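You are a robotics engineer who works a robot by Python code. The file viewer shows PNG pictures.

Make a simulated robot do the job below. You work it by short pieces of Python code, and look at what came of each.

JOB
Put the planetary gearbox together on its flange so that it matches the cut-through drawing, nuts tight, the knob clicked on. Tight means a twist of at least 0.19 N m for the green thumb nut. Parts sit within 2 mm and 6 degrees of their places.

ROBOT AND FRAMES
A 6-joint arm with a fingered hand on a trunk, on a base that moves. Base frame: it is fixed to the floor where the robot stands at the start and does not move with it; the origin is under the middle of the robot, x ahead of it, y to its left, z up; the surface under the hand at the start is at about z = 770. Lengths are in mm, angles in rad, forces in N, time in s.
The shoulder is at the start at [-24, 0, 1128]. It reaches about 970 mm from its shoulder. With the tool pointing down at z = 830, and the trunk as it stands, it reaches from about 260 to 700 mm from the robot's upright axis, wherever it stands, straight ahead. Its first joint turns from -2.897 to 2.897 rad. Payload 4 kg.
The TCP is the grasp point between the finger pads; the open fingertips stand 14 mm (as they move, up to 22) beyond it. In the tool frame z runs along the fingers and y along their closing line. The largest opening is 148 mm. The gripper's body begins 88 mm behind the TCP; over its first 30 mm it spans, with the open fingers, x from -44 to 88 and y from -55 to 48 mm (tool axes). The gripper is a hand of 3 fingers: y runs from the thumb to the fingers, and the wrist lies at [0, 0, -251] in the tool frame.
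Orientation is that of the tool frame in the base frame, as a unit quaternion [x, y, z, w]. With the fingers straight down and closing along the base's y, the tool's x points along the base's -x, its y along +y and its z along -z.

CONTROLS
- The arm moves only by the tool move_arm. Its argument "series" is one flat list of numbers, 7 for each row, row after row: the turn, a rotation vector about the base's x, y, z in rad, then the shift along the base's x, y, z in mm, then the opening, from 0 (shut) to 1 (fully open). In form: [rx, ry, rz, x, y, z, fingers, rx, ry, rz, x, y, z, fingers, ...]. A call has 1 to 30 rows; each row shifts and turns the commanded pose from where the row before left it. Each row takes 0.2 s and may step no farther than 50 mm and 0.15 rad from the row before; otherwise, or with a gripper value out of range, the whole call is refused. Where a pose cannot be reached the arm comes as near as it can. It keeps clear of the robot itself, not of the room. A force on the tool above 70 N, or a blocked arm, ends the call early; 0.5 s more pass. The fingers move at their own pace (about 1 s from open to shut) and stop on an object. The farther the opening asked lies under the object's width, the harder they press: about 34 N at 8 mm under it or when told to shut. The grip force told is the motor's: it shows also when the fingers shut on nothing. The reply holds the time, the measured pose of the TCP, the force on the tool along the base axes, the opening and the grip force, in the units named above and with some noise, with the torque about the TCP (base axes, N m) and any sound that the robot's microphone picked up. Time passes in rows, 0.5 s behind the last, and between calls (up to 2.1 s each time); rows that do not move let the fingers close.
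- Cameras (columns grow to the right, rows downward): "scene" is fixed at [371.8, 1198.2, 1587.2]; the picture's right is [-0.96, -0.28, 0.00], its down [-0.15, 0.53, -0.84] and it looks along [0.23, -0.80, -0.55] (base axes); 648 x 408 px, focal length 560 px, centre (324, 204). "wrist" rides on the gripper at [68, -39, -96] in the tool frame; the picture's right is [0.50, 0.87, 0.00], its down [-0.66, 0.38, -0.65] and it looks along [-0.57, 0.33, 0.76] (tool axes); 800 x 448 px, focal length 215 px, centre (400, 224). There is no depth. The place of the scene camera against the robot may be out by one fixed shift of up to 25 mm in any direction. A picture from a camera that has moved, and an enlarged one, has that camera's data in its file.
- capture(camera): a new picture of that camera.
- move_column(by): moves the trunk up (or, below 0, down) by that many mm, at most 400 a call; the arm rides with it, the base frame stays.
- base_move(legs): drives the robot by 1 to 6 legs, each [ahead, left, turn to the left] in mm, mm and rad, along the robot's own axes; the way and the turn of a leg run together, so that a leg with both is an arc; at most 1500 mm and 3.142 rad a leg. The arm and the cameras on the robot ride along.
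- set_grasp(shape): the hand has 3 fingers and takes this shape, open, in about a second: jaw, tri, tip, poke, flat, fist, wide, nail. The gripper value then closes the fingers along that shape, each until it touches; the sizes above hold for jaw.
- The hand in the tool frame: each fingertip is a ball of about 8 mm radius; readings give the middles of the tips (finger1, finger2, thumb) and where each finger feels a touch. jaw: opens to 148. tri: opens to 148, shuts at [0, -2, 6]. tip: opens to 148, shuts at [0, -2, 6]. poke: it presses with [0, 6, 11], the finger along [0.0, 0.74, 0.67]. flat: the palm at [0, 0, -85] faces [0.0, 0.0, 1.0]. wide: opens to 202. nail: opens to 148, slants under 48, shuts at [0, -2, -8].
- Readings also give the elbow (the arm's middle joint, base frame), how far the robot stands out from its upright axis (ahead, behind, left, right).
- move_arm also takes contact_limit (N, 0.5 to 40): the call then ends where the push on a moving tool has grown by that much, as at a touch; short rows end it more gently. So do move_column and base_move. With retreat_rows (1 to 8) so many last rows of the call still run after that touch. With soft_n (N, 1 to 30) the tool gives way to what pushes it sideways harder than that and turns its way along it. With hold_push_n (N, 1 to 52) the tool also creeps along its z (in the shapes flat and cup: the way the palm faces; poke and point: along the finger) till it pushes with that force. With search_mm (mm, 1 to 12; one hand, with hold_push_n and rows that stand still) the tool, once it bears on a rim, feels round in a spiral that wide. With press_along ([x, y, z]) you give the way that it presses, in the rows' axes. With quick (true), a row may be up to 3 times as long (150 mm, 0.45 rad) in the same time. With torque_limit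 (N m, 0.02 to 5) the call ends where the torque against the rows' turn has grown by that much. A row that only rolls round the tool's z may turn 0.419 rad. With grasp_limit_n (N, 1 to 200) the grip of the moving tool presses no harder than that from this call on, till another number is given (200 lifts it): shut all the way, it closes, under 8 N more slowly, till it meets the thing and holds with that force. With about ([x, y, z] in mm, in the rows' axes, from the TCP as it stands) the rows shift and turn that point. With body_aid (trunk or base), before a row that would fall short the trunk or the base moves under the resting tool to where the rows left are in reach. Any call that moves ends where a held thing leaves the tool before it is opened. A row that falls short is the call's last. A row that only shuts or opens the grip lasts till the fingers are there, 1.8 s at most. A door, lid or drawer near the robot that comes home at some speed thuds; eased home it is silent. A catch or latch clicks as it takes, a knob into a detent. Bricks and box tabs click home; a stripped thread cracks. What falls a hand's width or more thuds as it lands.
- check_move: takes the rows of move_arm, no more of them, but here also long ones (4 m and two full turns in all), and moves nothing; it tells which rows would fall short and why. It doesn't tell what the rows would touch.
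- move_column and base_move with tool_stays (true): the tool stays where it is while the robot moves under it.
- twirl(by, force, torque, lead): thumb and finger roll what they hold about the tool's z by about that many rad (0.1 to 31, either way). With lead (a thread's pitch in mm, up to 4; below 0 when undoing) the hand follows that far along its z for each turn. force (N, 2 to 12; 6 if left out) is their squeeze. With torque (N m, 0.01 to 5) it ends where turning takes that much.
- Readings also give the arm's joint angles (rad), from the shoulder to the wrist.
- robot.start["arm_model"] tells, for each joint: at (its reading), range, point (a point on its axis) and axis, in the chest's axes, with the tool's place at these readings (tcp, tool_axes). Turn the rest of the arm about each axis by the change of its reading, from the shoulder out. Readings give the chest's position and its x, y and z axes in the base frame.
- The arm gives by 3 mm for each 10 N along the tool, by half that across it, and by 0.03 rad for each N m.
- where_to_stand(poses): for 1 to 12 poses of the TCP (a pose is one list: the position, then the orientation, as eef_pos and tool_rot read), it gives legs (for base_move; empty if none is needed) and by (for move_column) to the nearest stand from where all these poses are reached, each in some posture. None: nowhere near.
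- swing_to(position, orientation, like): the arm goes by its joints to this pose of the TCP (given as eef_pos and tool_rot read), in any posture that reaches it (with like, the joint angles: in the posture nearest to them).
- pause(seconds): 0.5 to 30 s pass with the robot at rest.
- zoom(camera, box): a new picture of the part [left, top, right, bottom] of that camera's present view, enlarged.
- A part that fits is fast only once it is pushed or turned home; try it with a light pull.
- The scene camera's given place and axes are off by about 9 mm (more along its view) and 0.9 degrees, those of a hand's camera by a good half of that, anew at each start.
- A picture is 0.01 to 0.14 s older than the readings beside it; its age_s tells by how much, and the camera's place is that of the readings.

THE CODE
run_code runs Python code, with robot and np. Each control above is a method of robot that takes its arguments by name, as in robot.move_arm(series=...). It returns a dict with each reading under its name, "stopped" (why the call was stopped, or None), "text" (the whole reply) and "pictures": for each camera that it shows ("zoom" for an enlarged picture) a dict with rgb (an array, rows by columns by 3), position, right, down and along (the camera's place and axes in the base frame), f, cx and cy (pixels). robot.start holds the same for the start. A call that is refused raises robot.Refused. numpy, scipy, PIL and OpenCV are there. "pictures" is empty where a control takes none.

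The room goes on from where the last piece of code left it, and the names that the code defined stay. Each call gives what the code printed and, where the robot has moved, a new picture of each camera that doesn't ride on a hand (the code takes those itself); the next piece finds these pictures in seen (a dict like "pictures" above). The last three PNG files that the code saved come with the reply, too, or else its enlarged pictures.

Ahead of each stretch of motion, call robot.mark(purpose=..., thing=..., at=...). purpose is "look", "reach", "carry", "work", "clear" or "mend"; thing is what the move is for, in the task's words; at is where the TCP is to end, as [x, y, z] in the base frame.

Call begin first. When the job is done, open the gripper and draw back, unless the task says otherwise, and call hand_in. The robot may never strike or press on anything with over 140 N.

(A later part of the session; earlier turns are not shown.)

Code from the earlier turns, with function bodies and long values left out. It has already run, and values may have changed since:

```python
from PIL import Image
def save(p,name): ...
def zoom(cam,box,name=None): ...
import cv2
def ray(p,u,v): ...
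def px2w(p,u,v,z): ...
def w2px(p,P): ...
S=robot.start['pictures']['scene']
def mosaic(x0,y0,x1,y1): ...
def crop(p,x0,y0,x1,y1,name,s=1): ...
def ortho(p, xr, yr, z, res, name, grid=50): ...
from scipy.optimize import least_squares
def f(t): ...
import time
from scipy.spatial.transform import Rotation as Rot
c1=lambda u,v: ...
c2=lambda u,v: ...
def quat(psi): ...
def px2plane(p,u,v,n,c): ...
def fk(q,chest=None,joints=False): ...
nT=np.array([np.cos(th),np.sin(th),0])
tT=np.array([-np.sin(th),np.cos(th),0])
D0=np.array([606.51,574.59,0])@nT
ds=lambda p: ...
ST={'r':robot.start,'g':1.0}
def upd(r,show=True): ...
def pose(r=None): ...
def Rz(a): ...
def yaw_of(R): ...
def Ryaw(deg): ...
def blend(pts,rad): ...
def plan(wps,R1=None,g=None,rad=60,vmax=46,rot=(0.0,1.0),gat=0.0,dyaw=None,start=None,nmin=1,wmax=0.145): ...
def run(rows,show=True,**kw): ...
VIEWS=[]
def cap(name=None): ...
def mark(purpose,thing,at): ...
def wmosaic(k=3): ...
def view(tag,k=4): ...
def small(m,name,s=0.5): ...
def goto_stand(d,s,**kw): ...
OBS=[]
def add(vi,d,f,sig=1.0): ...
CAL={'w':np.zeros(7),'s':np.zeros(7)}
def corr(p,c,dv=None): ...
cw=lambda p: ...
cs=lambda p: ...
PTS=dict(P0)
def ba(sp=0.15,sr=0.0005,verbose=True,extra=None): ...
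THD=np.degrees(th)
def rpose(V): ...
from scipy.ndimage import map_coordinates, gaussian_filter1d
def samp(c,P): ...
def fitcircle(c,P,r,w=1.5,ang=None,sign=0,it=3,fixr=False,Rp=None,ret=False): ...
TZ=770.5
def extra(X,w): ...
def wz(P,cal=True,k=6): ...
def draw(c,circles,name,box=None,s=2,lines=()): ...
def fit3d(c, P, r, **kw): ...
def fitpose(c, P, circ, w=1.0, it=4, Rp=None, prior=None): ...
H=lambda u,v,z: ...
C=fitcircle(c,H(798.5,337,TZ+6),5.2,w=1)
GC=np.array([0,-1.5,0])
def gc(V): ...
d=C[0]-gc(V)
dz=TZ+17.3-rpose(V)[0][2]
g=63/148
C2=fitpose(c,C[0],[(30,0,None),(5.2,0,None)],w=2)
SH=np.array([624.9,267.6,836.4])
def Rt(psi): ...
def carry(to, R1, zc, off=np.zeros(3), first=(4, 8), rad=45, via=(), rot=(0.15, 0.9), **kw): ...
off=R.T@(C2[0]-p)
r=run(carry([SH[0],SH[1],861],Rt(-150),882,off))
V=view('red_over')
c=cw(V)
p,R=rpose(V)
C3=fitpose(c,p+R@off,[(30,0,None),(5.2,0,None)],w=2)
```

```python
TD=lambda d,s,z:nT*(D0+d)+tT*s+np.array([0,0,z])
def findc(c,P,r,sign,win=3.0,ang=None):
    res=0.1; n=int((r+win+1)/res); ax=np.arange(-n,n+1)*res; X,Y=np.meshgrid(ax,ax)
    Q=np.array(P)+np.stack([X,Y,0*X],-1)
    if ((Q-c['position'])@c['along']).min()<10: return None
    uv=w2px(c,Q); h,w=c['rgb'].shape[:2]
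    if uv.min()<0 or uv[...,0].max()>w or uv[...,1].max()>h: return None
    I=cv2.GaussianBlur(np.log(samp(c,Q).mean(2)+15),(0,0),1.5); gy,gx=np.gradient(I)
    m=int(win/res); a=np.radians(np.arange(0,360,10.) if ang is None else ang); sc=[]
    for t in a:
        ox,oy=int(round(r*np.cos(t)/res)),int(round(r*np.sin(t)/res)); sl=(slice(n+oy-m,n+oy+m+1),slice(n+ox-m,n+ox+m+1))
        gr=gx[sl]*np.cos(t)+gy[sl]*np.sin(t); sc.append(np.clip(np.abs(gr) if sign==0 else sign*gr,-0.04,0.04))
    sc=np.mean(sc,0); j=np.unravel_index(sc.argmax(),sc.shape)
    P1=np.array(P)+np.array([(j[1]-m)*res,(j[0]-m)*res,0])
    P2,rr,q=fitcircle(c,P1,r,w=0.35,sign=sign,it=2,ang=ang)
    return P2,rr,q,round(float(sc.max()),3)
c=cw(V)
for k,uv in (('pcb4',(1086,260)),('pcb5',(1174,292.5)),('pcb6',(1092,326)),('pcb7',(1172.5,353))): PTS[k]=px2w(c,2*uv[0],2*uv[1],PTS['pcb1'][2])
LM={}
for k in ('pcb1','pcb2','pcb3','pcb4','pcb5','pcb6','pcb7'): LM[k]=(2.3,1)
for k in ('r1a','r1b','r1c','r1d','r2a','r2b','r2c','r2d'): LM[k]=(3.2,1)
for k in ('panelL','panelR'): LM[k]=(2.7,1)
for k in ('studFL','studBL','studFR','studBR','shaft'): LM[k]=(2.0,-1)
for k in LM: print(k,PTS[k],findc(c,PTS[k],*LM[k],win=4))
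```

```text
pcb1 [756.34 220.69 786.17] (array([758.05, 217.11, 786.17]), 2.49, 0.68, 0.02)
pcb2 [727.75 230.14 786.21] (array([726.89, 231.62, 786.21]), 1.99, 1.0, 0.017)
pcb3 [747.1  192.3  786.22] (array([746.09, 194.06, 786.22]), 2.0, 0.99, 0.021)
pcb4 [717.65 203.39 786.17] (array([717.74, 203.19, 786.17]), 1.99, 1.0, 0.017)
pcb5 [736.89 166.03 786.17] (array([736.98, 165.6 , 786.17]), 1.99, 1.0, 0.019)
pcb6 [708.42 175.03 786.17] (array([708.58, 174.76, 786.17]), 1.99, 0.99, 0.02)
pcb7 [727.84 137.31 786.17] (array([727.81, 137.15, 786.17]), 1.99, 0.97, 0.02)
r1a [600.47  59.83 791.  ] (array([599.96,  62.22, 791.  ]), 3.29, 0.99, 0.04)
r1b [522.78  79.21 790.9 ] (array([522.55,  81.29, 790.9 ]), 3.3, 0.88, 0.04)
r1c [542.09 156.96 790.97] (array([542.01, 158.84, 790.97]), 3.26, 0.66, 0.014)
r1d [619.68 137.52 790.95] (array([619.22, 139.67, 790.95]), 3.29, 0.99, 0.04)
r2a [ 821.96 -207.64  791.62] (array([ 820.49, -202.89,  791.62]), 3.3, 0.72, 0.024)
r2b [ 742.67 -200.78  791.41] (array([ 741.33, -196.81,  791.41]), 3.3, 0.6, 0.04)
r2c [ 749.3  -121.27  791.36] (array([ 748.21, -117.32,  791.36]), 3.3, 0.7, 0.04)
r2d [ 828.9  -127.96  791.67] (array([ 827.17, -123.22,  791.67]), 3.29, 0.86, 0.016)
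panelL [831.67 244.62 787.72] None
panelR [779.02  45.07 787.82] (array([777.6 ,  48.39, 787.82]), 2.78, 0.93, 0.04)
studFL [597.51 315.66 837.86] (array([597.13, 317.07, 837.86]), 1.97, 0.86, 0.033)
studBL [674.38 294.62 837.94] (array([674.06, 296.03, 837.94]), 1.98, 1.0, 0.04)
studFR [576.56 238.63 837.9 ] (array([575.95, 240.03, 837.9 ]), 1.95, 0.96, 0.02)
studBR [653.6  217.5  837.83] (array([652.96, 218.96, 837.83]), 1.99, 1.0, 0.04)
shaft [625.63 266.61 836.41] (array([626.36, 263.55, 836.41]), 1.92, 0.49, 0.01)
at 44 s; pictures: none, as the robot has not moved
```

```python
for k in LM:
    if k.startswith('pcb'): LM[k]=(2.0,1)
    elif k[0]=='r': LM[k]=(3.3,1)
    elif k.startswith('panel'): LM[k]=(2.78,1)
    else: LM[k]=(1.98,-1)
def locate(V,names=None,verbose=False,rotsd=0.002):
    c0=cw(V); c=c0; names=names or list(LM); x=np.zeros(6)
    for win in (3.5,1.0):
        ob=[]
        for k in names:
            if np.linalg.norm(PTS[k]-c['position'])>520: continue
            f=findc(c,PTS[k],*LM[k],win=win)
            if f and f[2]>=0.8 and abs(f[1]-LM[k][0])<0.06+0.012*LM[k][0] and f[3]>0.012: ob.append((k,w2px(c,f[0])))
        if len(ob)<2: return c0,[]
        X=np.array([PTS[k] for k,_ in ob]); U=np.array([u for _,u in ob]); cen=c0['position']
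        fn=lambda x:np.r_[(w2px(corr(V,CAL['w'],x),X)-U).ravel()/0.5,x[:3]/rotsd,x[3:]/1.2]
        s=least_squares(fn,x,loss='cauchy',f_scale=2.5,x_scale=[.001]*3+[1]*3); x=s.x; c=corr(V,CAL['w'],x)
    e=(w2px(c,X)-U); good=[ob[i] for i in range(len(ob)) if np.abs(e[i]).max()<3]
    c['dv']=x
    if verbose: print(V['tag'],len(good),'of',len(ob),'dv',x*[1e3,1e3,1e3,1,1,1],'rms %.2f'%np.sqrt(np.mean([np.sum(e[i]**2) for i in range(len(ob)) if np.abs(e[i]).max()<3])),[k for k,_ in good])
    return c,good
MAN=list(OBS)
def autoba(views):
    global OBS
    auto=[]
    for i in views:
        c,good=locate(VIEWS[i],verbose=False)
        if len(good)>=4: auto+=[(i,k,u[0],u[1],0.3) for k,u in good]
    have={(o[0],o[1]) for o in auto}
    OBS[:]=[o for o in MAN if (o[0],o[1]) not in have]+auto
    return ba(sp=0.8,sr=0.002,extra=extra)
use=[i for i,v in enumerate(VIEWS) if v['tag'] in ('start','over_bearing','bearing_pre','nail_open','bearing_over','bearing_down','bearing_down2','red_pre','red_low','red_over')]
t0=time.time(); autoba(use); print(time.time()-t0)
for k in LM: print(k,PTS[k],ds(PTS[k]))
```

```text
wrist [ 6.13 -4.3   7.63  0.31  2.44  4.85  1.16] +- [1.17 1.52 1.65 0.76 0.5  0.75 1.75]
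scene [-8.25 -1.55  0.55  5.52  0.52 -8.97  0.13]
0 rms 0.28 [] [0.97 0.18 0.56 0.24 0.28 0.59]
1 rms 0.40 [] [ 1.08  0.33  0.59 -0.26 -0.06 -0.53]
2 rms 0.30 [] [-2.    1.23 -0.13 -0.47 -0.5  -0.22]
3 rms 0.32 [] [ 0.3   0.61 -0.77  0.24  0.61  0.01]
11 rms 0.10 [] [ 0.31 -0.2  -0.76  0.61  0.71 -0.7 ]
12 rms 0.08 [] [-0.08 -0.83  0.78  0.5  -0.56  0.22]
13 rms 0.03 [] [ 0.17  0.04 -0.67 -0.27 -0.04  0.09]
14 rms 0.03 [] [-0.09  0.37 -0.23 -0.1  -0.19  0.15]
17 rms 0.11 [] [-0.69 -0.55  0.3  -0.46 -0.22  0.3 ]
S rms 0.29 [] 
18.214346885681152
pcb1 [756.61 221.16 786.05] (237.3, 411.2)
pcb2 [728.11 230.42 786.02] (207.3, 412.7)
pcb3 [747.35 192.63 786.07] (235.8, 381.3)
pcb4 [718.89 201.76 785.85] (205.9, 382.7)
pcb5 [738.12 164.02 785.99] (234.4, 351.2)
pcb6 [708.42 175.03 786.17] (202.8, 354.1)
pcb7 [728.82 135.56 786.1 ] (232.8, 321.4)
r1a [600.26  60.69 790.97] (128.3, 215.5)
r1b [522.67  80.14 790.92] (48.3, 214.0)
r1c [542.19 157.79 790.87] (46.9, 294.0)
r1d [619.74 138.41 790.91] (126.8, 295.6)
r2a [ 821.25 -207.06  791.3 ] (411.6, 14.8)
r2b [ 741.79 -199.75  791.44] (333.0, 1.1)
r2c [ 748.75 -120.36  791.16] (318.9, 79.5)
r2d [ 828.57 -127.58  791.35] (397.9, 93.4)
panelL [832.06 244.96 787.53] (303.9, 453.9)
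panelR [778.8   45.91 787.64] (304.5, 247.9)
studFL [597.99 316.6  838.12] (59.2, 461.9)
studBL [675.07 295.3  837.96] (139.2, 461.5)
studFR [576.66 239.42 838.19] (58.8, 381.8)
studBR [653.78 218.15 838.24] (138.8, 381.5)
shaft [625.94 267.5  836.49] (99.0, 421.8)
at 44 s; pictures: none, as the robot has not moved
```

```python
SH=np.mean([PTS[k] for k in ('studFL','studBL','studFR','studBR')],0); SH[2]=PTS['shaft'][2]; print(SH)
FZ=SH[2]-54; print(FZ)
def tcp_of(c,V):
    # TCP consistent with a located view
    p,R=rpose(V); dv=c.get('dv',np.zeros(6)); Rd=Rot.from_rotvec(dv[:3]).as_matrix(); c0=cw(V)['position']
    return c['position']+Rd@(p-c0),Rd@R
c,good=locate(V,verbose=True); p,R=tcp_of(c,V)
C3=fitpose(c,p+R@off,[(30,0,None),(5.2,0,None)],w=2); print(C3,R.T@(C3[0]-p)); off=R.T@(C3[0]-p)
d=SH-C3[0]; print(d)
dz=(FZ+28.3+4+6)-C3[0][2]
r=run([[0,0,0,d[0]*0.7,d[1]*0.7,-2,0],[0,0,0,d[0]*0.3,d[1]*0.3,-3,0]]+[[0,0,0,0,0,(dz+5)/6,0]]*6,contact_limit=3)
V=view('red_mid'); crop(V,1000,400,2200,1200,'c2.png'); c,good=locate(V,verbose=True); p,R=tcp_of(c,V)
C3=fitpose(c,p+R@off,[(30,0,None),(5.2,0,None)],w=2); print(C3,R.T@(C3[0]-p),SH-C3[0])
```

```text
[625.88 267.37 836.49]
782.4868737771423
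red_over 15 of 15 dv [-0.68 -0.53  0.3  -0.46 -0.22  0.3 ] rms 0.06 ['pcb1', 'pcb2', 'pcb3', 'pcb4', 'pcb5', 'pcb7', 'r1a', 'r1b', 'r1d', 'r2d', 'panelR', 'studFL', 'studBL', 'studFR', 'studBR']
(array([628.58, 265.48, 852.13]), array([ 0.13, -0.14]), 0.97) [ 1.16  0.02 11.27]
[ -2.7    1.89 -15.65]
t 46.5 pos [623.6 268.6 829.9] yaw -165.3 tilt(-0.03,0.23) F [-0.9, 0.1, -0.3] T [-0.02, 0.04, 0.0] gap 52.5 gf 9.5 stopped: None
    {'touch': [[25.2, 14.8, 5.9], [-25.0, 13.3, 6.5], [0.6, -27.1, 6.0]], "joints allow a turn about the tool's z of": [0.873, -5.061]}
red_mid 13 of 13 dv [-1.13 -0.2   0.84  0.58 -0.77 -0.34] rms 0.11 ['pcb1', 'pcb2', 'pcb3', 'pcb4', 'pcb5', 'pcb7', 'r1a', 'r1b', 'r1c', 'r1d', 'panelR', 'studBL', 'studBR']
(array([625.44, 269.62, 819.14]), array([ 0.19, -0.09]), 0.96) [ 1.21  0.08 11.12] [ 0.43 -2.25 17.34]
at 46 s; pictures: scene, c2.png
```

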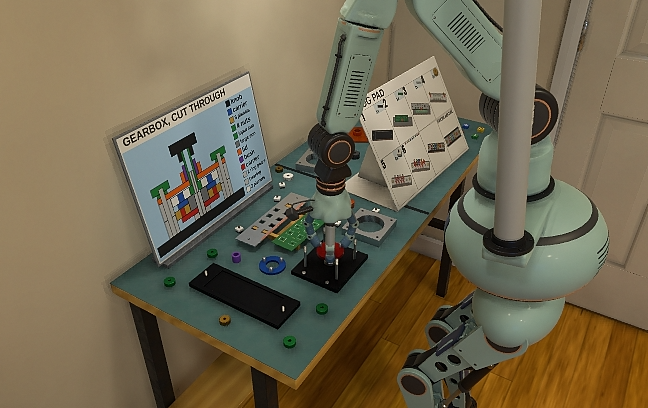

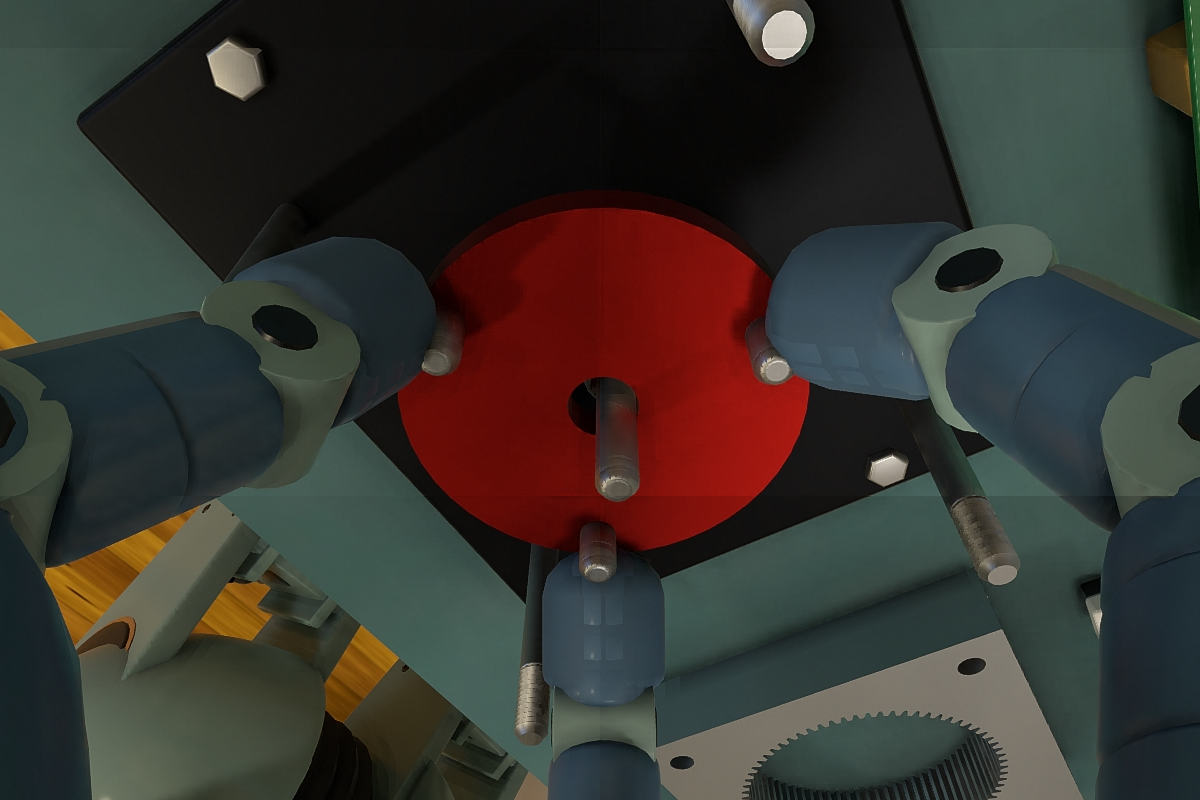

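```python
d=SH-C3[0]
r=run([[0,0,0,d[0],d[1],-0.5,0]]+[[0,0,0,0,0,-2,0]]*3+[[0,0,0,0,0,-4,0]]*5,contact_limit=5); print(r.get('touch'))
V=view('red_down'); crop(V,1000,400,2200,1200,'c2.png'); c,good=locate(V,verbose=True); p,R=tcp_of(c,V)
C3=fitpose(c,p+R@off,[(30,0,None),(5.2,0,None)],w=2); print(C3,R.T@(C3[0]-p),SH-C3[0],'seat top',FZ+12.8)
```

```text
t 48.6 pos [623.7 266.1 804.8] yaw -165.3 tilt(-0.03,0.23) F [1.2, 0.8, 3.5] T [-0.02, -0.02, -0.01] gap 52.7 gf 10.0 stopped: None
    {'touch': [[24.6, 15.1, 5.7], [-25.5, 12.7, 6.7], [0.9, -28.1, 5.7]], "joints allow a turn about the tool's z of": [0.873, -5.236]}
[[24.6, 15.1, 5.7], [-25.5, 12.7, 6.7], [0.9, -28.1, 5.7]]
red_down 13 of 13 dv [-1.24 -1.52  0.82  0.65 -0.44 -0.22] rms 0.22 ['pcb1', 'pcb2', 'pcb3', 'pcb4', 'pcb5', 'pcb7', 'r1a', 'r1b', 'r1c', 'r1d', 'panelR', 'studBL', 'studBR']
(array([625.43, 267.19, 795.12]), array([0.05, 0.15]), 0.72) [ 1.45  0.   10.66] [ 0.45  0.18 41.37] seat top 795.2868737771422
at 49 s; pictures: scene, c2.png
```

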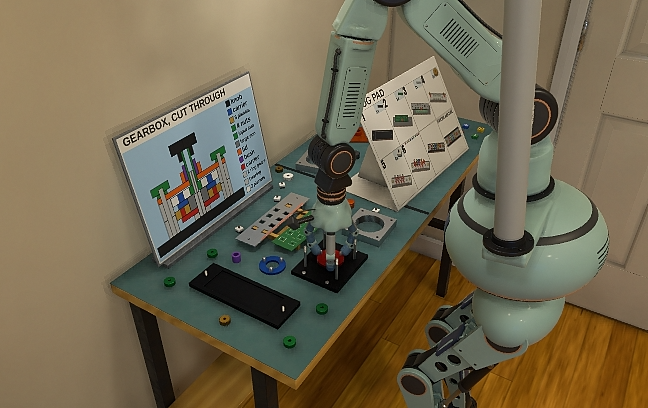

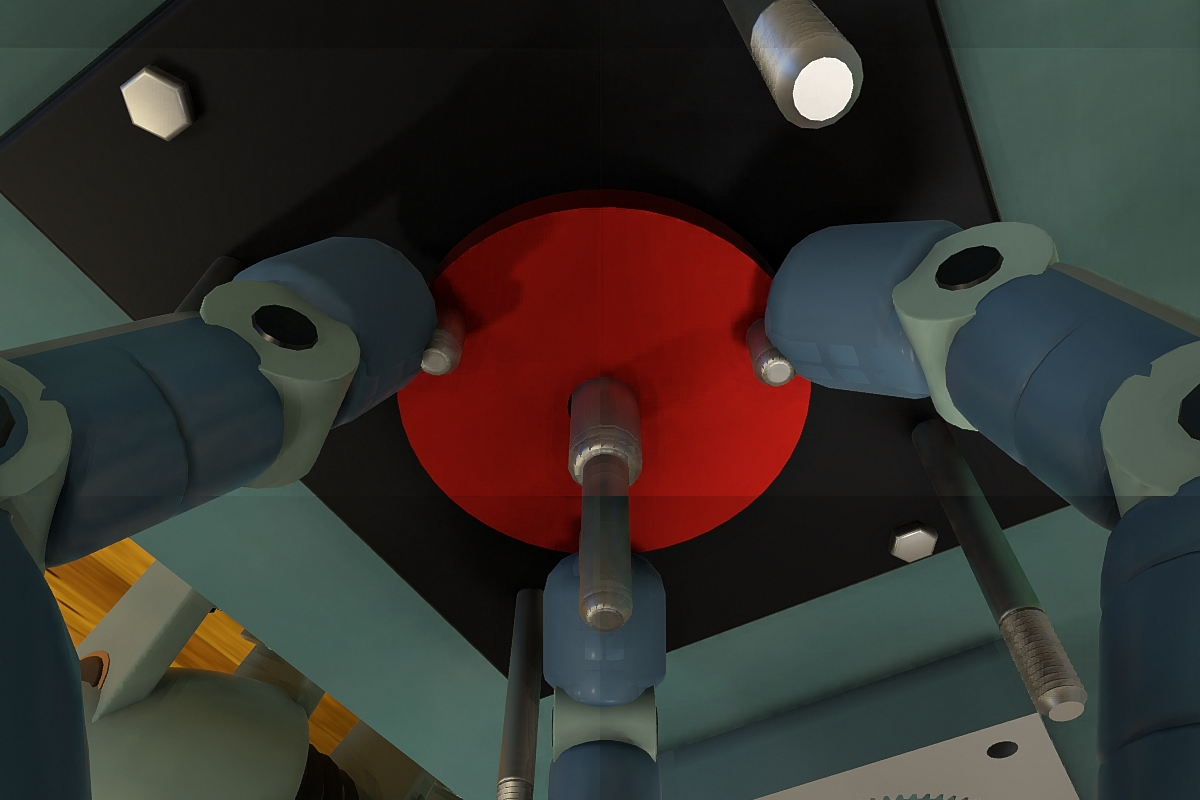

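```python
GC=np.array([1.2,-0.5,0])
def leave(to,R1,zc,gopen,gnext,via=(),rad=45,rot=(0.3,0.9),gat=0.35,**kw):
    p,R=pose(); tgt=np.array(to,float)-R1@GC*np.array([1,1,0]); ST['g']=gopen/148
    rows,Pp,Rs=plan([[p[0],p[1],zc]]+[list(v) for v in via]+[[tgt[0],tgt[1],zc],tgt],R1,g=gnext/148,gat=gat,rad=rad,start=(p+[0,0,1.5],R),rot=rot,**kw)
    ST['path']=(Pp,Rs)
    return np.array([[0,0,0,0,0,0,gopen/148],[0,0,0,0,0,1.5,gopen/148]]+rows.tolist())
G1=PTS['gold1']
mark('clear','red carrier',[SH[0],SH[1],880])
rows=leave([G1[0],G1[1],803],Rt(-150),890,62,34); print(np.c_[ST['path'][0][1:],rows[2:,6]])
def run2(rows,k,purpose,thing,at,**kw):
    mark(purpose,thing,at); return run(rows,**kw)
mark('reach','gold planet',[G1[0],G1[1],785])
r=run(rows)
V=view('gold1_pre'); crop(V,1000,400,2200,1200,'c2.png'); c=cw(V)
f=findc(c,G1,3.2,1,win=5); print(f,f[0]-gc(V))
```

```text
[[623.7  266.1  819.54   0.42]
 [623.76 266.19 849.32   0.42]
 [635.09 282.59 884.98   0.42]
 [659.14 317.37 890.     0.42]
 [683.6  352.76 890.     0.23]
 [708.05 388.15 890.     0.23]
 [732.51 423.54 890.     0.23]
 [756.97 458.93 889.81   0.23]
 [776.92 487.8  869.05   0.23]
 [779.53 491.57 833.11   0.23]
 [779.53 491.57 810.89   0.23]
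 [779.53 491.57 803.     0.23]]
t 52.9 pos [779.2 489.9 800.8] yaw -164.9 tilt(0.21,0.14) F [-0.2, 0.3, 0.2] T [-0.01, 0.0, 0.01] gap 34.0 gf 0.1 stopped: None
    {"joints allow a turn about the tool's z of": [0.873, -5.061]}
(array([780.24, 491.56, 780.48]), 3.15, 1.0, 0.04) [ -0.17  -0.02 -21.58]
at 53 s; pictures: scene, c2.png
```

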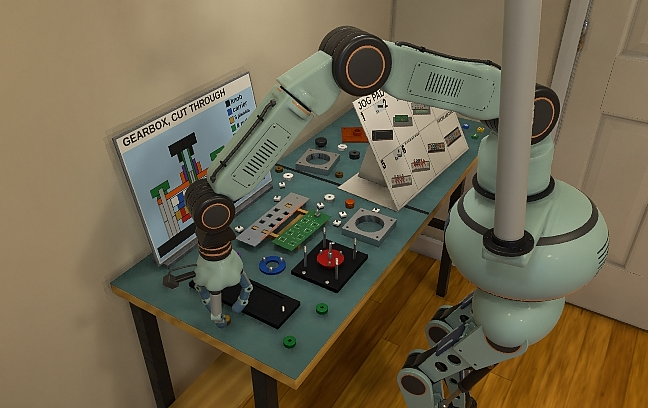

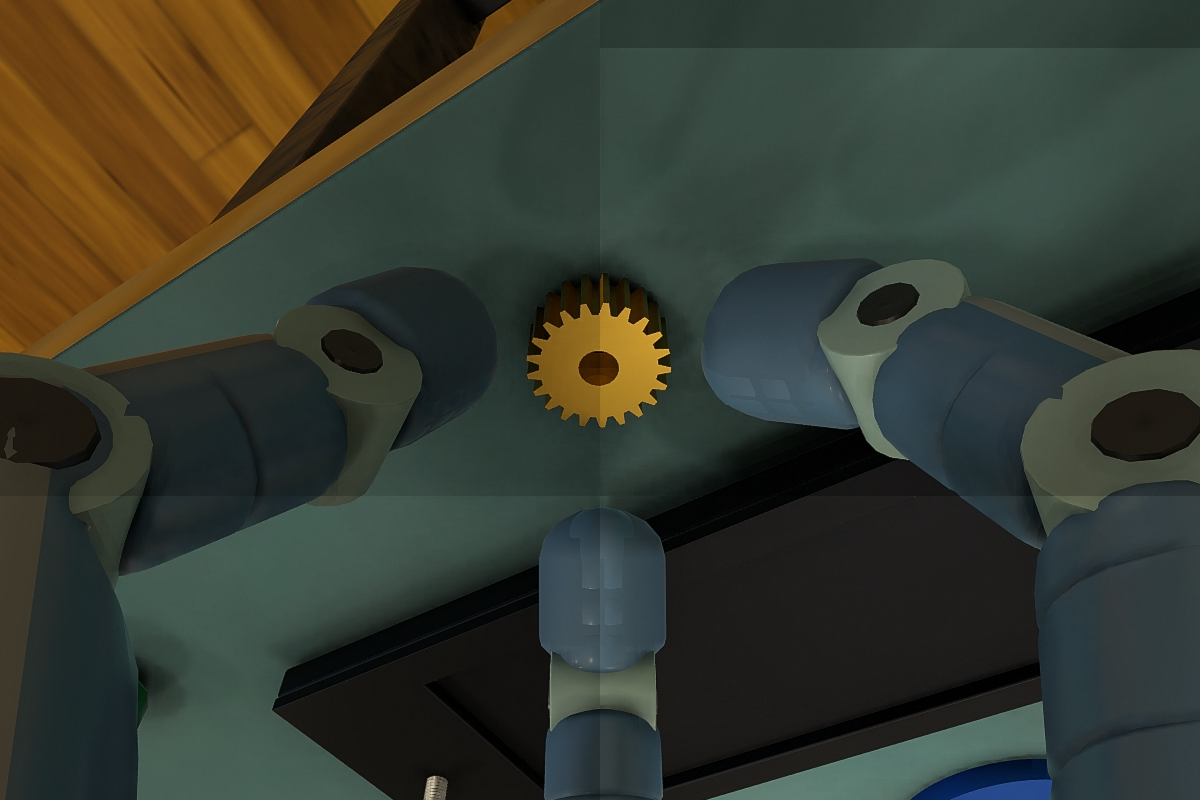

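```python
def grab(d,drop,force=10,fast=4.0,touch=True,show=True):
    g=ST['g']; n=int(np.ceil((drop-3)/fast)); st=(drop-3)/n
    rows=[[0,0,0,d[0]/2*(i<2),d[1]/2*(i<2),-st,g] for i in range(n)]
    rows+=[[0,0,0,0,0,-2,g]]*(3 if touch else 0)+([] if touch else [[0,0,0,0,0,-2,g],[0,0,0,0,0,-1,g]])
    r=run(rows,show=show,contact_limit=2.0)
    r=run([[0,0,0,0,0,0,0]],grasp_limit_n=force); print(r.get('touch'),r['fingertips']); return r
d=f[0]-gc(V)
r=grab(d,rpose(V)[0][2]-(TZ+14.5))
V=view('gold1_grip'); crop(V,1000,400,2200,1200,'c2.png'); c=cw(V); p,R=rpose(V); print(p)
f=findc(c,G1,3.2,1,win=3); print(f,R.T@(f[0]-p))
```

```text
t 55.0 pos [779.2 491.3 784.4] yaw -164.9 tilt(0.21,0.14) F [0.1, 0.4, 0.1] T [-0.02, -0.03, -0.04] gap 34.5 gf 0.0 stopped: stopped in row 7: the force on the tool changed by as much as was asked; the commanded pose now lies on the row's line, as far along as the tool got
    {'touch': [None, [-21.3, 10.7, 15.5], None], "joints allow a turn about the tool's z of": [0.873, -5.061], 'stopped in row 7': "the force on the tool changed by as much as was asked; the commanded pose now lies on the row's line, as far along as the tool got"}
t 56.1 pos [779.3 491.2 784.5] yaw -164.9 tilt(0.21,0.14) F [0.9, 0.1, 1.1] T [-0.06, -0.03, 0.0] gap 15.7 gf 9.6 stopped: None
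    {'mean force': [-0.15, 0.0, 1.2], 'touch': [[9.2, 5.7, 6.9], [-9.5, 6.9, 6.0], [-0.5, -8.8, 7.0]], "joints allow a turn about the tool's z of": [0.873, -5.061]}
[[9.2, 5.7, 6.9], [-9.5, 6.9, 6.0], [-0.5, -8.8, 7.0]] [[14.5, 8.8, 5.1], [-15.5, 8.9, 6.3], [-0.1, -15.7, 5.6]]
[780.01 492.21 784.52]
(array([781.08, 491.78, 780.48]), 3.11, 1.0, 0.04) [0.91 0.69 4.05]
at 56 s; pictures: scene, c2.png
```

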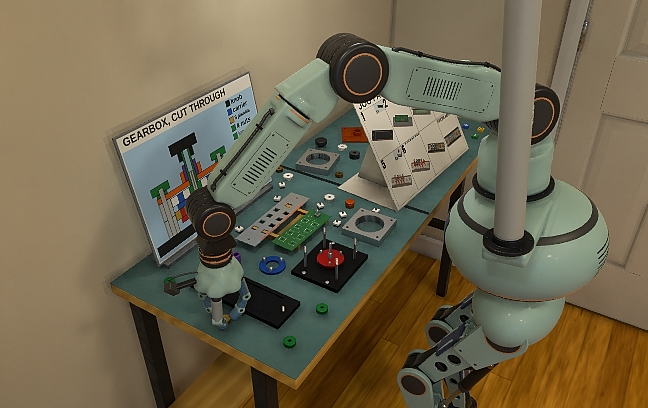

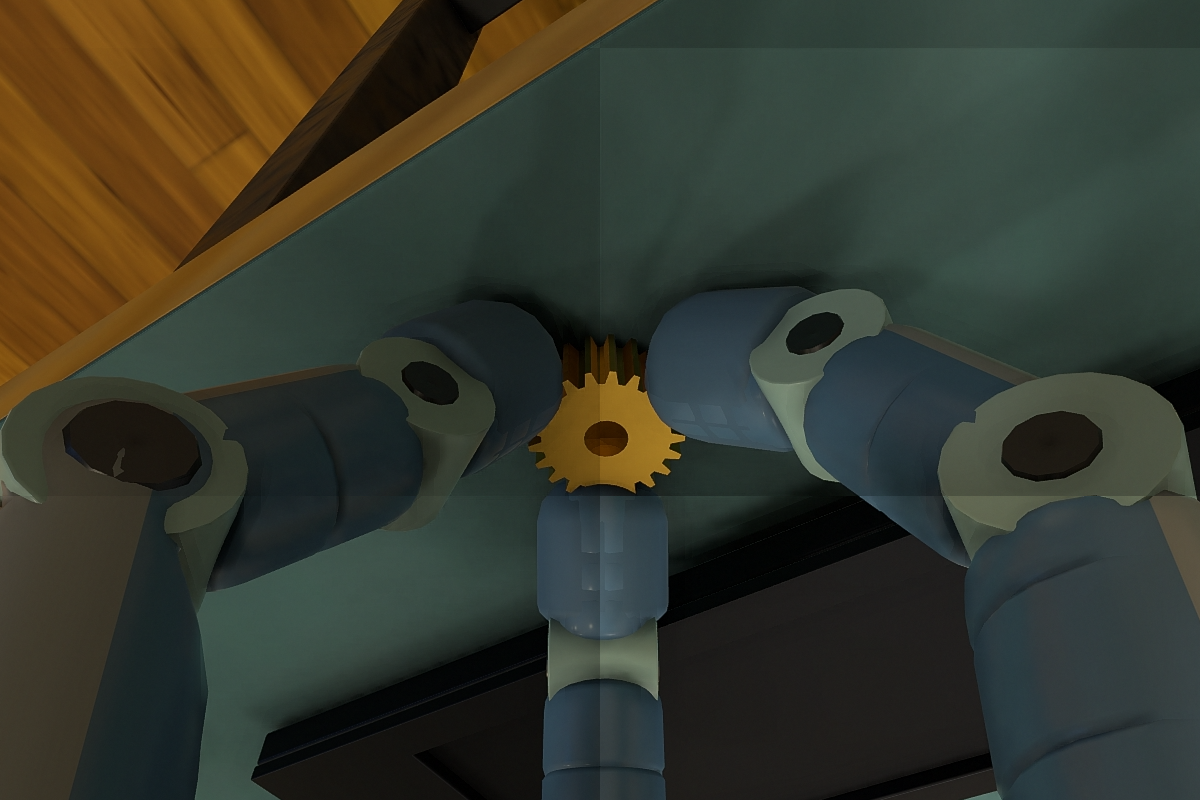

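```python
def sz(P,k=6):
    uv=w2px(cs(S),P); W,H=648/k,408/k
    x0=float(np.clip(uv[0]-W/2,0,648-W)); y0=float(np.clip(uv[1]-H/2,0,408-H))
    return cs(zoom('scene',[x0,y0,x0+W,y0+H]))
def pin(az,r,z): 
    a=np.radians(az+THD); return np.array([SH[0]+r*np.cos(a),SH[1]+r*np.sin(a),z])
def azr(P):
    d=np.array(P)-SH; return round(float((np.degrees(np.arctan2(d[1],d[0]))-THD+30)%360-30),2),round(float(np.hypot(*d[:2])),2)
cr=locate(VIEWS[-3])[0]; print(VIEWS[-3]['tag'])
PZ=FZ+12.8+9
for uv in ((1435,761),(1775,770),(1599,973)): print(azr(px2w(cr,*uv,PZ)))
q=sz(SH-[0,0,30]); draw(q,[(pin(a,25.5,PZ),2) for a in (-2.5,117.5,237.5)]+[(SH,2),([SH[0],SH[1],FZ+12.8],30)],'c1.png',box=(200,80,450,330),s=4)
```

```text
red_down
(118.59, 25.47)
(-2.48, 24.86)
(237.47, 25.54)
at 56 s; pictures: c1.png
```

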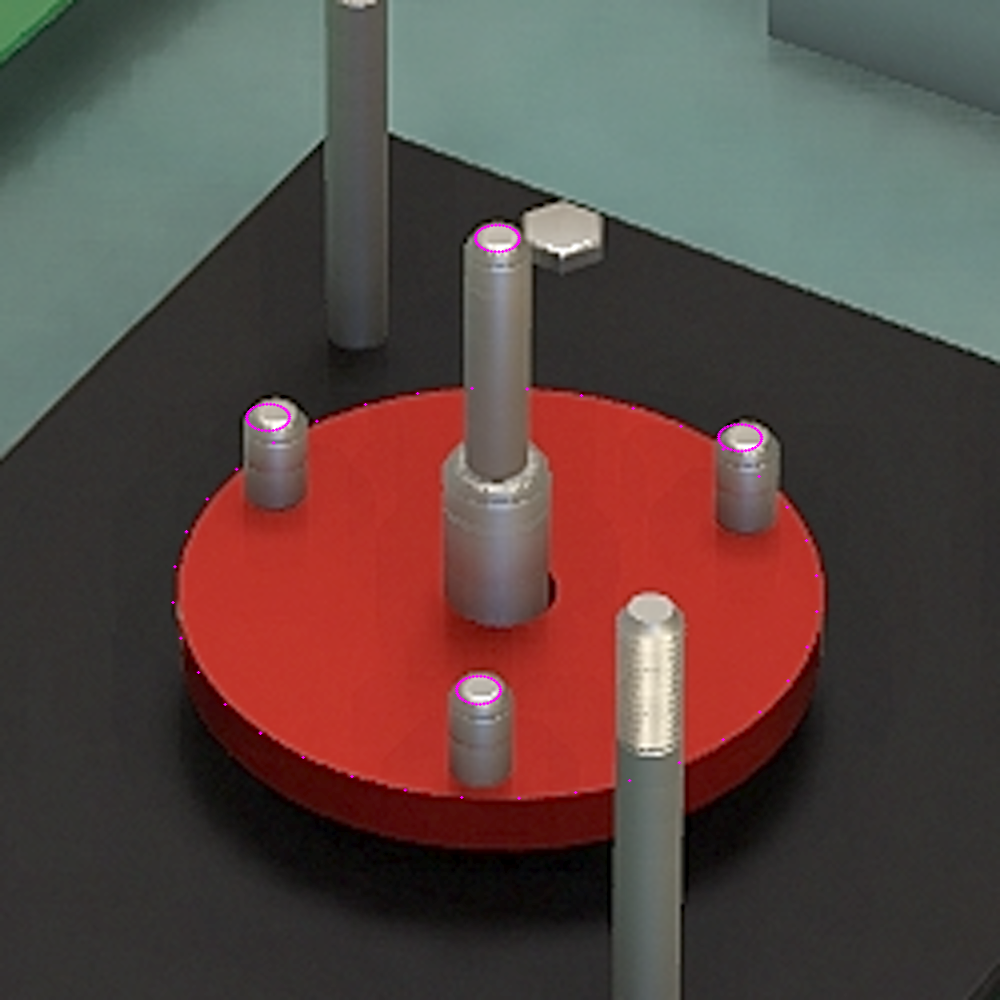

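```python
PINS=[px2w(cr,*uv,PZ) for uv in ((1435,761),(1775,770),(1599,973))]
off=R.T@(f[0]-p); print(off)
T1=PINS[0]
mark('carry','gold planet',[T1[0],T1[1],809])
r=run(carry([T1[0],T1[1],822.5],Rt(-161),880,off,rad=30)); print(r.get('touch'))
def held(V,off,rb,th_,verbose=True):
    c,good=locate(V,verbose=False); p,R=tcp_of(c,V)
    f=findc(c,p+R@off,rb,1,win=2.5)
    if verbose: print('marks',len(good),'tcp',p,'bore',f,'off',R.T@(f[0]-p))
    return c,f[0]
V=view('gold1_over'); c,b=held(V,off,3.15,10); print(T1-b,'gap',b[2]-10-PZ)
draw(c,[(b,3.15),(b,11.5)]+[(x,2) for x in PINS]+[([T1[0],T1[1],PZ-9],3)],'c1.png',box=(1300,550,1900,1150),s=2)
```

```text
[0.91 0.69 4.05]
t 59.0 pos [618.6 295.3 823.8] yaw -176.0 tilt(-0.44,-0.47) F [1.1, -0.7, 0.1] T [0.0, -0.02, 0.02] gap 16.6 gf 10.0 stopped: None
    {'touch': [[8.5, 5.7, 5.5], [-9.7, 6.1, 4.9], [-1.3, -9.6, 5.8]], "joints allow a turn about the tool's z of": [0.698, -5.411]}
[[8.5, 5.7, 5.5], [-9.7, 6.1, 4.9], [-1.3, -9.6, 5.8]]
marks 11 tcp [619.31 294.92 823.66] bore (array([619.4 , 293.79, 819.61]), 3.13, 1.0, 0.04) off [0.04 1.09 4.05]
[  0.56  -1.65 -15.32] gap 5.324473778034758
at 59 s; pictures: scene, c1.png
```

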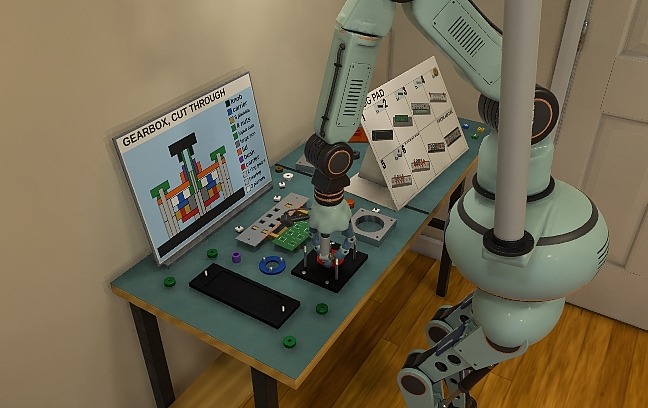

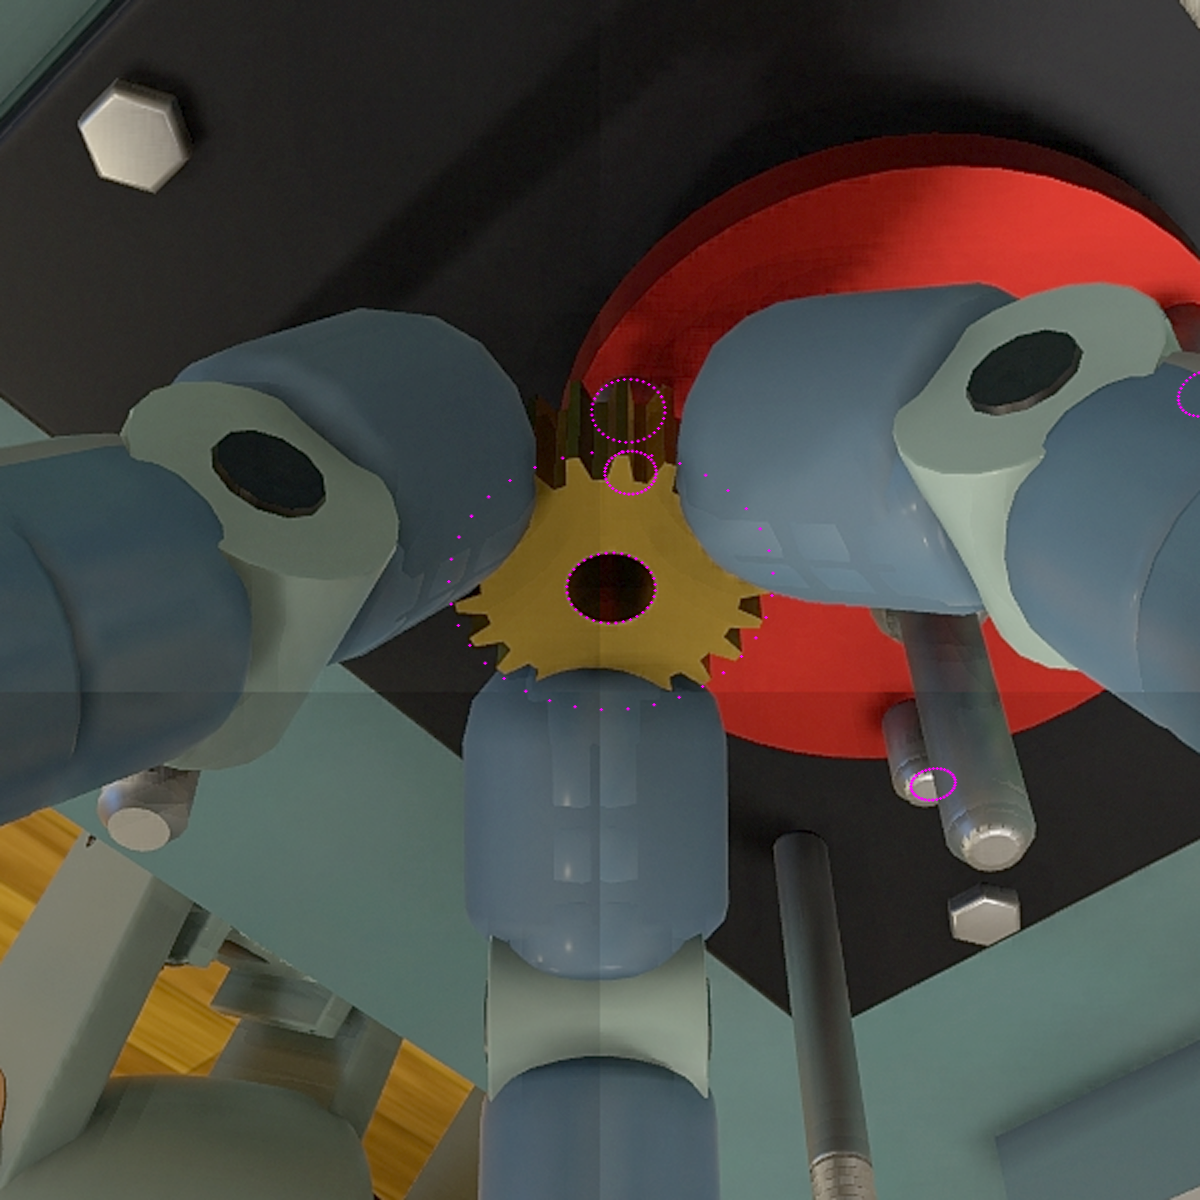

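```python
def patch(c,P,half,res,name=None):
    ax=np.arange(-half,half,res); X,Y=np.meshgrid(ax,-ax); im=samp(c,np.array(P)+np.stack([X,Y,0*X],-1))
    im=(255*(im/255.)**0.7).astype(np.uint8)
    if name: Image.fromarray(im).save(name)
    return im
Vp=[v for v in VIEWS if v['tag']=='gold1_pre'][0]; cp=cw(Vp); fp=findc(cp,G1,3.15,1,win=3)[0]
a_=patch(cp,fp,14,0.05); b_=patch(c,b,14,0.05)
Image.fromarray(np.hstack([a_,b_])).save('c1.png')
```

```text
at 59 s; pictures: c1.png
```

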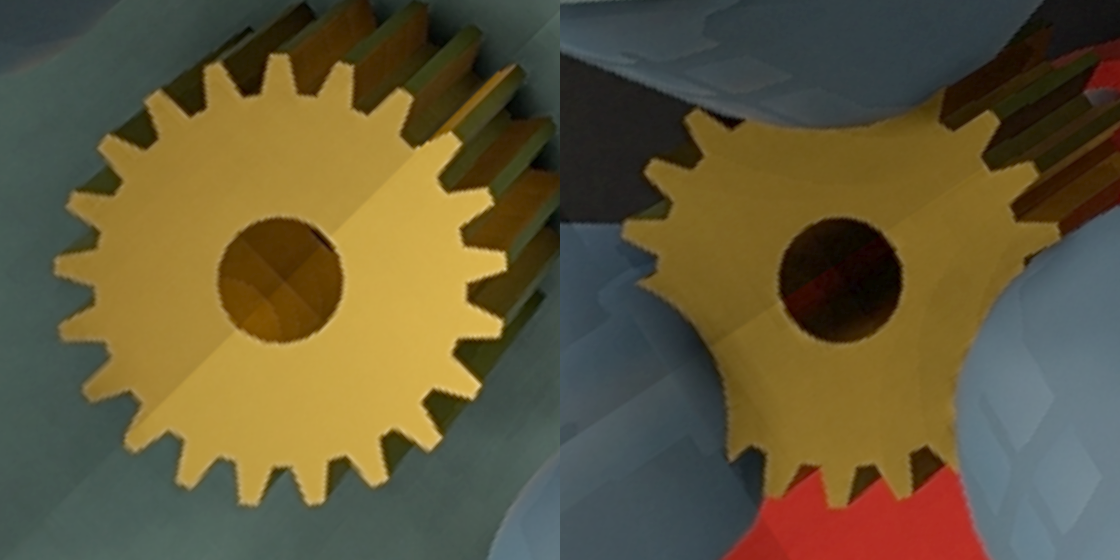

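```python
def gear_model(N,rb,ra=None,rf=None,wa=0.33,wf=0.95):
    ra=N/2+0.9 if ra is None else ra; rf=N/2-1.2 if rf is None else rf
    P=[];Nn=[]
    for i in range(N):
        t=2*np.pi*i/N; e=np.array([np.cos(t),np.sin(t)]); n=np.array([-e[1],e[0]])
        P.append(ra*e); Nn.append(e)
        for s_ in (-1,1):
            A=ra*e+s_*wa*n; B=np.sqrt(rf**2-wf**2)*e+s_*wf*n; dd=(A-B)/np.linalg.norm(A-B); nn=s_*np.array([-dd[1],dd[0]])
            for u in (0.3,0.5,0.7): P.append(A+(B-A)*u); Nn.append(nn)
        t2=t+np.pi/N; e2=np.array([np.cos(t2),np.sin(t2)]); P.append(rf*e2); Nn.append(e2)
    for t in np.radians(np.arange(0,360,10)):
        e=np.array([np.cos(t),np.sin(t)]); P.append(rb*e); Nn.append(-e)
    return np.c_[np.array(P),np.zeros(len(P))],np.c_[np.array(Nn),np.zeros(len(P))]
def fitmodel(c,P,model,N,phase=None,fixz=False,ref=None,tiltsd=0.1,verbose=False,ws=(0.5,0.4,0.3,0.25)):
    Mp,Mn=model; P=np.array(P,float)
    def pts(x):
        Rm=Rot.from_rotvec([x[3],x[4],0]).as_matrix()@Rz(x[5]); return x[:3]+Mp@Rm.T,Mn@Rm.T
    if phase is None:
        sc=[];phs=np.linspace(0,2*np.pi/N,24,endpoint=False)
        for ph in phs:
            Q,Nn=pts(np.r_[P,0,0,ph]); I=samp(c,np.stack([Q-0.25*Nn,Q+0.25*Nn],1)); sc.append(np.linalg.norm(I[:,0]-I[:,1],axis=1).mean())
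        phase=phs[np.argmax(sc)]
    x=np.r_[P,0,0,phase]
    for w in ws:
        Q,Nn=pts(x); rr=np.arange(-w-0.2,w+0.2,0.02); I=gaussian_filter1d(samp(c,Q[:,None]+Nn[:,None]*rr[None,:,None]),2.5,axis=1)
        g=np.linalg.norm(np.gradient(I,axis=1),axis=2); g[:,:8]=0; g[:,-8:]=0; j=g.argmax(1)
        col=I[:,2]; med=np.median(col[-36:],0); ch=lambda a:a/(a.sum(-1,keepdims=True)+1e-6)
        ok=(np.linalg.norm(ch(col)-ch(med),axis=-1)<0.06)&(g.max(1)>0.25*np.percentile(g.max(1),80))&(j>8)&(j<len(rr)-9)
        E=(Q+Nn*rr[j][:,None]-c['position'])[ok]
        def fn(y):
            Q2,N2=pts(y); n=Rot.from_rotvec([y[3],y[4],0]).as_matrix()[:,2]; t=((y[:3]-c['position'])@n)/(E@n)
            return np.r_[((c['position']+E*t[:,None]-Q2[ok])*N2[ok]).sum(1),y[3:5]/tiltsd*0.05,(y[2]-P[2])*(5 if fixz else 0.01)]
        s=least_squares(fn,x,loss='cauchy',f_scale=0.06,x_scale=[1,1,1,.05,.05,.05]); x=s.x
    res=np.full(len(Mp),np.nan); res[ok]=s.fun[:-3]
    if verbose: print('n',ok.sum(),'by type',[round(float(np.nanmedian(res[:-36][k::8])),3) for k in range(8)],round(float(np.nanmedian(res[-36:])),3))
    return x[:3],np.degrees(Rot.from_rotvec([x[3],x[4],0]).as_matrix()[:2,2]),np.degrees(x[5])%(360/N),int(ok.sum()),round(float(np.nanmedian(np.abs(res))),3)
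GM=gear_model(21,3.15)
print(fp,fitmodel(cp,fp,GM,21,fixz=True,verbose=True))
Vg=[v for v in VIEWS if v['tag']=='gold1_grip'][0]; cg=cw(Vg); fg=findc(cg,G1,3.15,1,win=3)[0]
print(fg,fitmodel(cg,fg,GM,21,fixz=True,verbose=True))
print(b,fitmodel(c,b,GM,21,verbose=True))
```

```text
n 204 by type [-0.091, 0.065, 0.03, 0.026, 0.049, 0.029, 0.028, 0.012] 0.01
[780.24 491.56 780.48] (array([780.25, 491.58, 780.48]), array([0.08, 0.26]), np.float64(4.825237771576147), 204, 0.031)
n 131 by type [-0.154, 0.021, 0.004, 0.006, 0.031, -0.005, -0.025, -0.076] 0.028
[781.08 491.78 780.48] (array([781.07, 491.76, 780.48]), array([ 0.26, -0.94]), np.float64(5.9162410384749275), 131, 0.03)
n 115 by type [-0.094, 0.048, 0.01, 0.009, 0.049, 0.033, 0.009, 0.007] 0.011
[619.4  293.79 819.61] (array([619.24, 293.69, 819.36]), array([-0.6 ,  0.72]), np.float64(12.70958824581574), 115, 0.031)
at 59 s; pictures: none, as the robot has not moved
```

```python
CZ=FZ+12.8
def az_of(P,C): d=np.array(P)-C; return float((np.degrees(np.arctan2(d[1],d[0]))-THD+30)%360-30)
def pinat(C,az,r,z): a=np.radians(az+THD); return np.array([C[0]+r*np.cos(a),C[1]+r*np.sin(a),z])
Cc=fitcircle(c,[SH[0]-0.4,SH[1]-0.2,CZ],30,w=1.0,fixr=True,ang=np.r_[np.arange(30,100,2),np.arange(200,260,2)]); print(Cc,Cc[0]-SH)
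print('red_down',C3[0]-SH,[round(az_of(x,C3[0]),2) for x in PINS],[np.hypot(*(x-C3[0])[:2]).round(2) for x in PINS])
fp_=px2w(c,1300+923/2,550+787/2,PZ); print(fp_,PINS[2],az_of(fp_,Cc[0]),np.hypot(*(fp_-Cc[0])[:2]))
qq=[px2w(q,200+u/4,80+v/4,PZ) for u,v in ((480,687),(274,413),(747,436))]; cen=np.mean(qq,0); print(qq,cen-SH,[round(az_of(x,cen),2) for x in qq]); print('scene shaft',px2w(q,200+497.5/4,80+238/4,SH[2])-SH)
z6=wz([T1[0],T1[1],CZ+5]); z6.update({k:c[k] for k in ('position','right','down','along')}); draw(z6,[([T1[0],T1[1],CZ],3)],'c1.png',box=(300,120,500,320),s=5)
```

```text
(array([625.49, 267.27, 795.29]), 30.0, 0.97) [ -0.38  -0.1  -41.2 ]
red_down [ -0.45  -0.18 -41.37] [117.52, -1.78, 237.86] [np.float64(25.54), np.float64(25.23), np.float64(25.09)]
[606.24 250.74 804.29] [606.99 250.17 804.29] 235.78850741843866 25.376335149650878
[array([620.43, 291.81, 804.29]), array([649.85, 258.84, 804.29]), array([606.49, 249.76, 804.29])] [ -0.29  -0.57 -32.2 ] [116.81, -3.02, 236.89]
scene shaft [ 0.01 -0.07  0.  ]
at 59 s; pictures: c1.png
```

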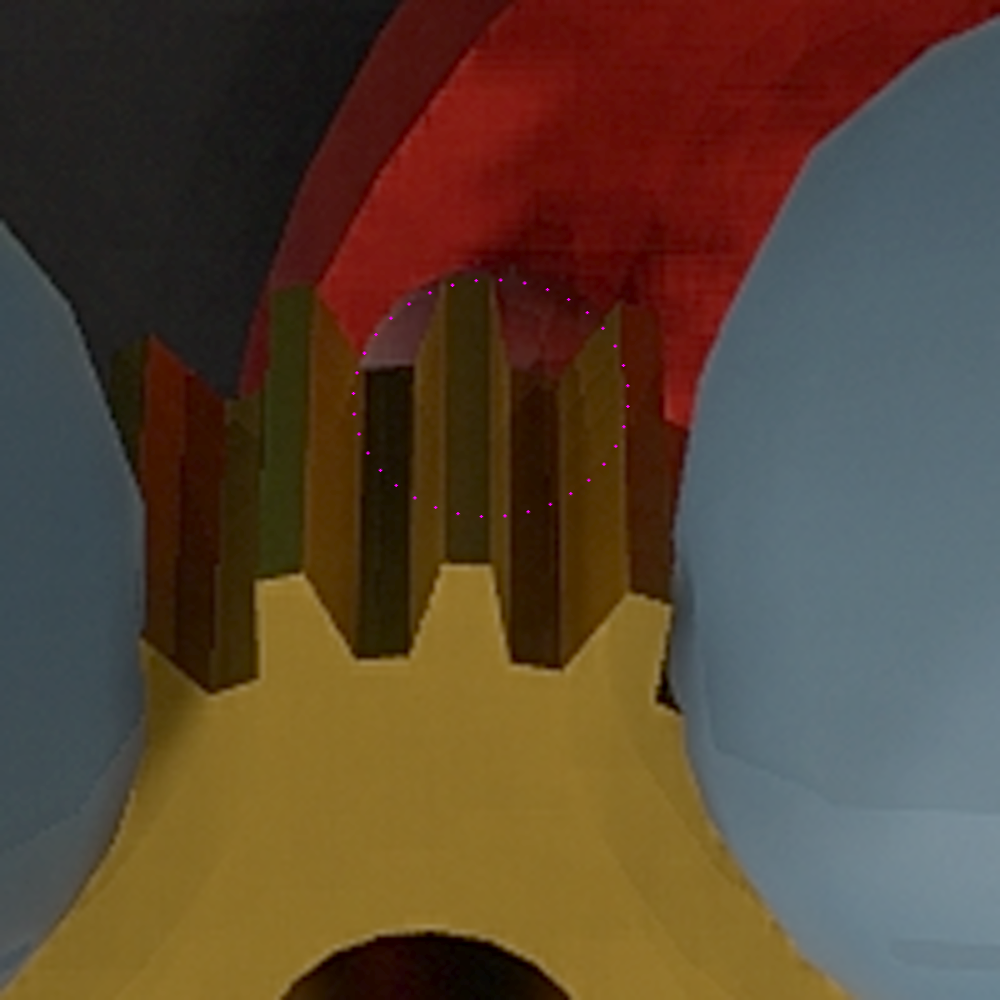

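```python
CC=np.array([625.5,267.2,CZ]); T1=pinat(CC,116.7,25.5,PZ); bb=fitmodel(c,b,GM,21)[0]; d=T1-bb; print(d)
def sink(d,gap,depth,lim=5,extra=1.5):
    g=ST['g']; a=max(gap-1.5,0.5)
    rows=[[0,0,0,d[0]*0.7,d[1]*0.7,-a*0.4,g],[0,0,0,d[0]*0.3,d[1]*0.3,-a*0.6,g]]+[[0,0,0,0,0,-2,g]]*2
    rest=gap+depth+extra-a-4; n=int(np.ceil(rest/3.5)); rows+=[[0,0,0,0,0,-rest/n,g]]*n
    r=run(rows,contact_limit=lim); print(r.get('touch')); return r
r=sink(d,bb[2]-10-PZ,9)
V=view('gold1_down'); c,b=held(V,off,3.15,10); m=fitmodel(c,b,GM,21); print(m,'seat',CZ+10,T1-m[0])
crop(V,1200,500,2000,1150,'c1.png',1.4)
```

```text
[  1.16  -1.5  -15.07]
t 60.8 pos [618.9 291.6 816.3] yaw -176.1 tilt(-0.33,-0.47) F [0.1, 0.5, 1.3] T [-0.03, -0.02, 0.01] gap 17.2 gf 10.0 stopped: stopped in row 6: the force on the tool changed by as much as was asked; the commanded pose now lies on the row's line, as far along as the tool got
    {'touch': [[8.0, 6.4, 5.3], [-9.6, 6.7, 5.3], [-1.6, -7.4, 4.7]], "joints allow a turn about the tool's z of": [0.698, -5.411], 'stopped in row 6': "the force on the tool changed by as much as was asked; the commanded pose now lies on the row's line, as far along as the tool got"}
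[[8.0, 6.4, 5.3], [-9.6, 6.7, 5.3], [-1.6, -7.4, 4.7]]
marks 9 tcp [619.61 292.62 816.04] bore (array([619.31, 290.44, 812.  ]), 3.08, 0.97, 0.04) off [-0.42  2.11  4.07]
(array([619.53, 290.6 , 812.35]), array([-0.01, -4.8 ]), np.float64(14.378791153188006), 115, 0.029) seat 805.2868737771422 [ 0.86  1.59 -8.06]
at 61 s; pictures: scene, c1.png
```

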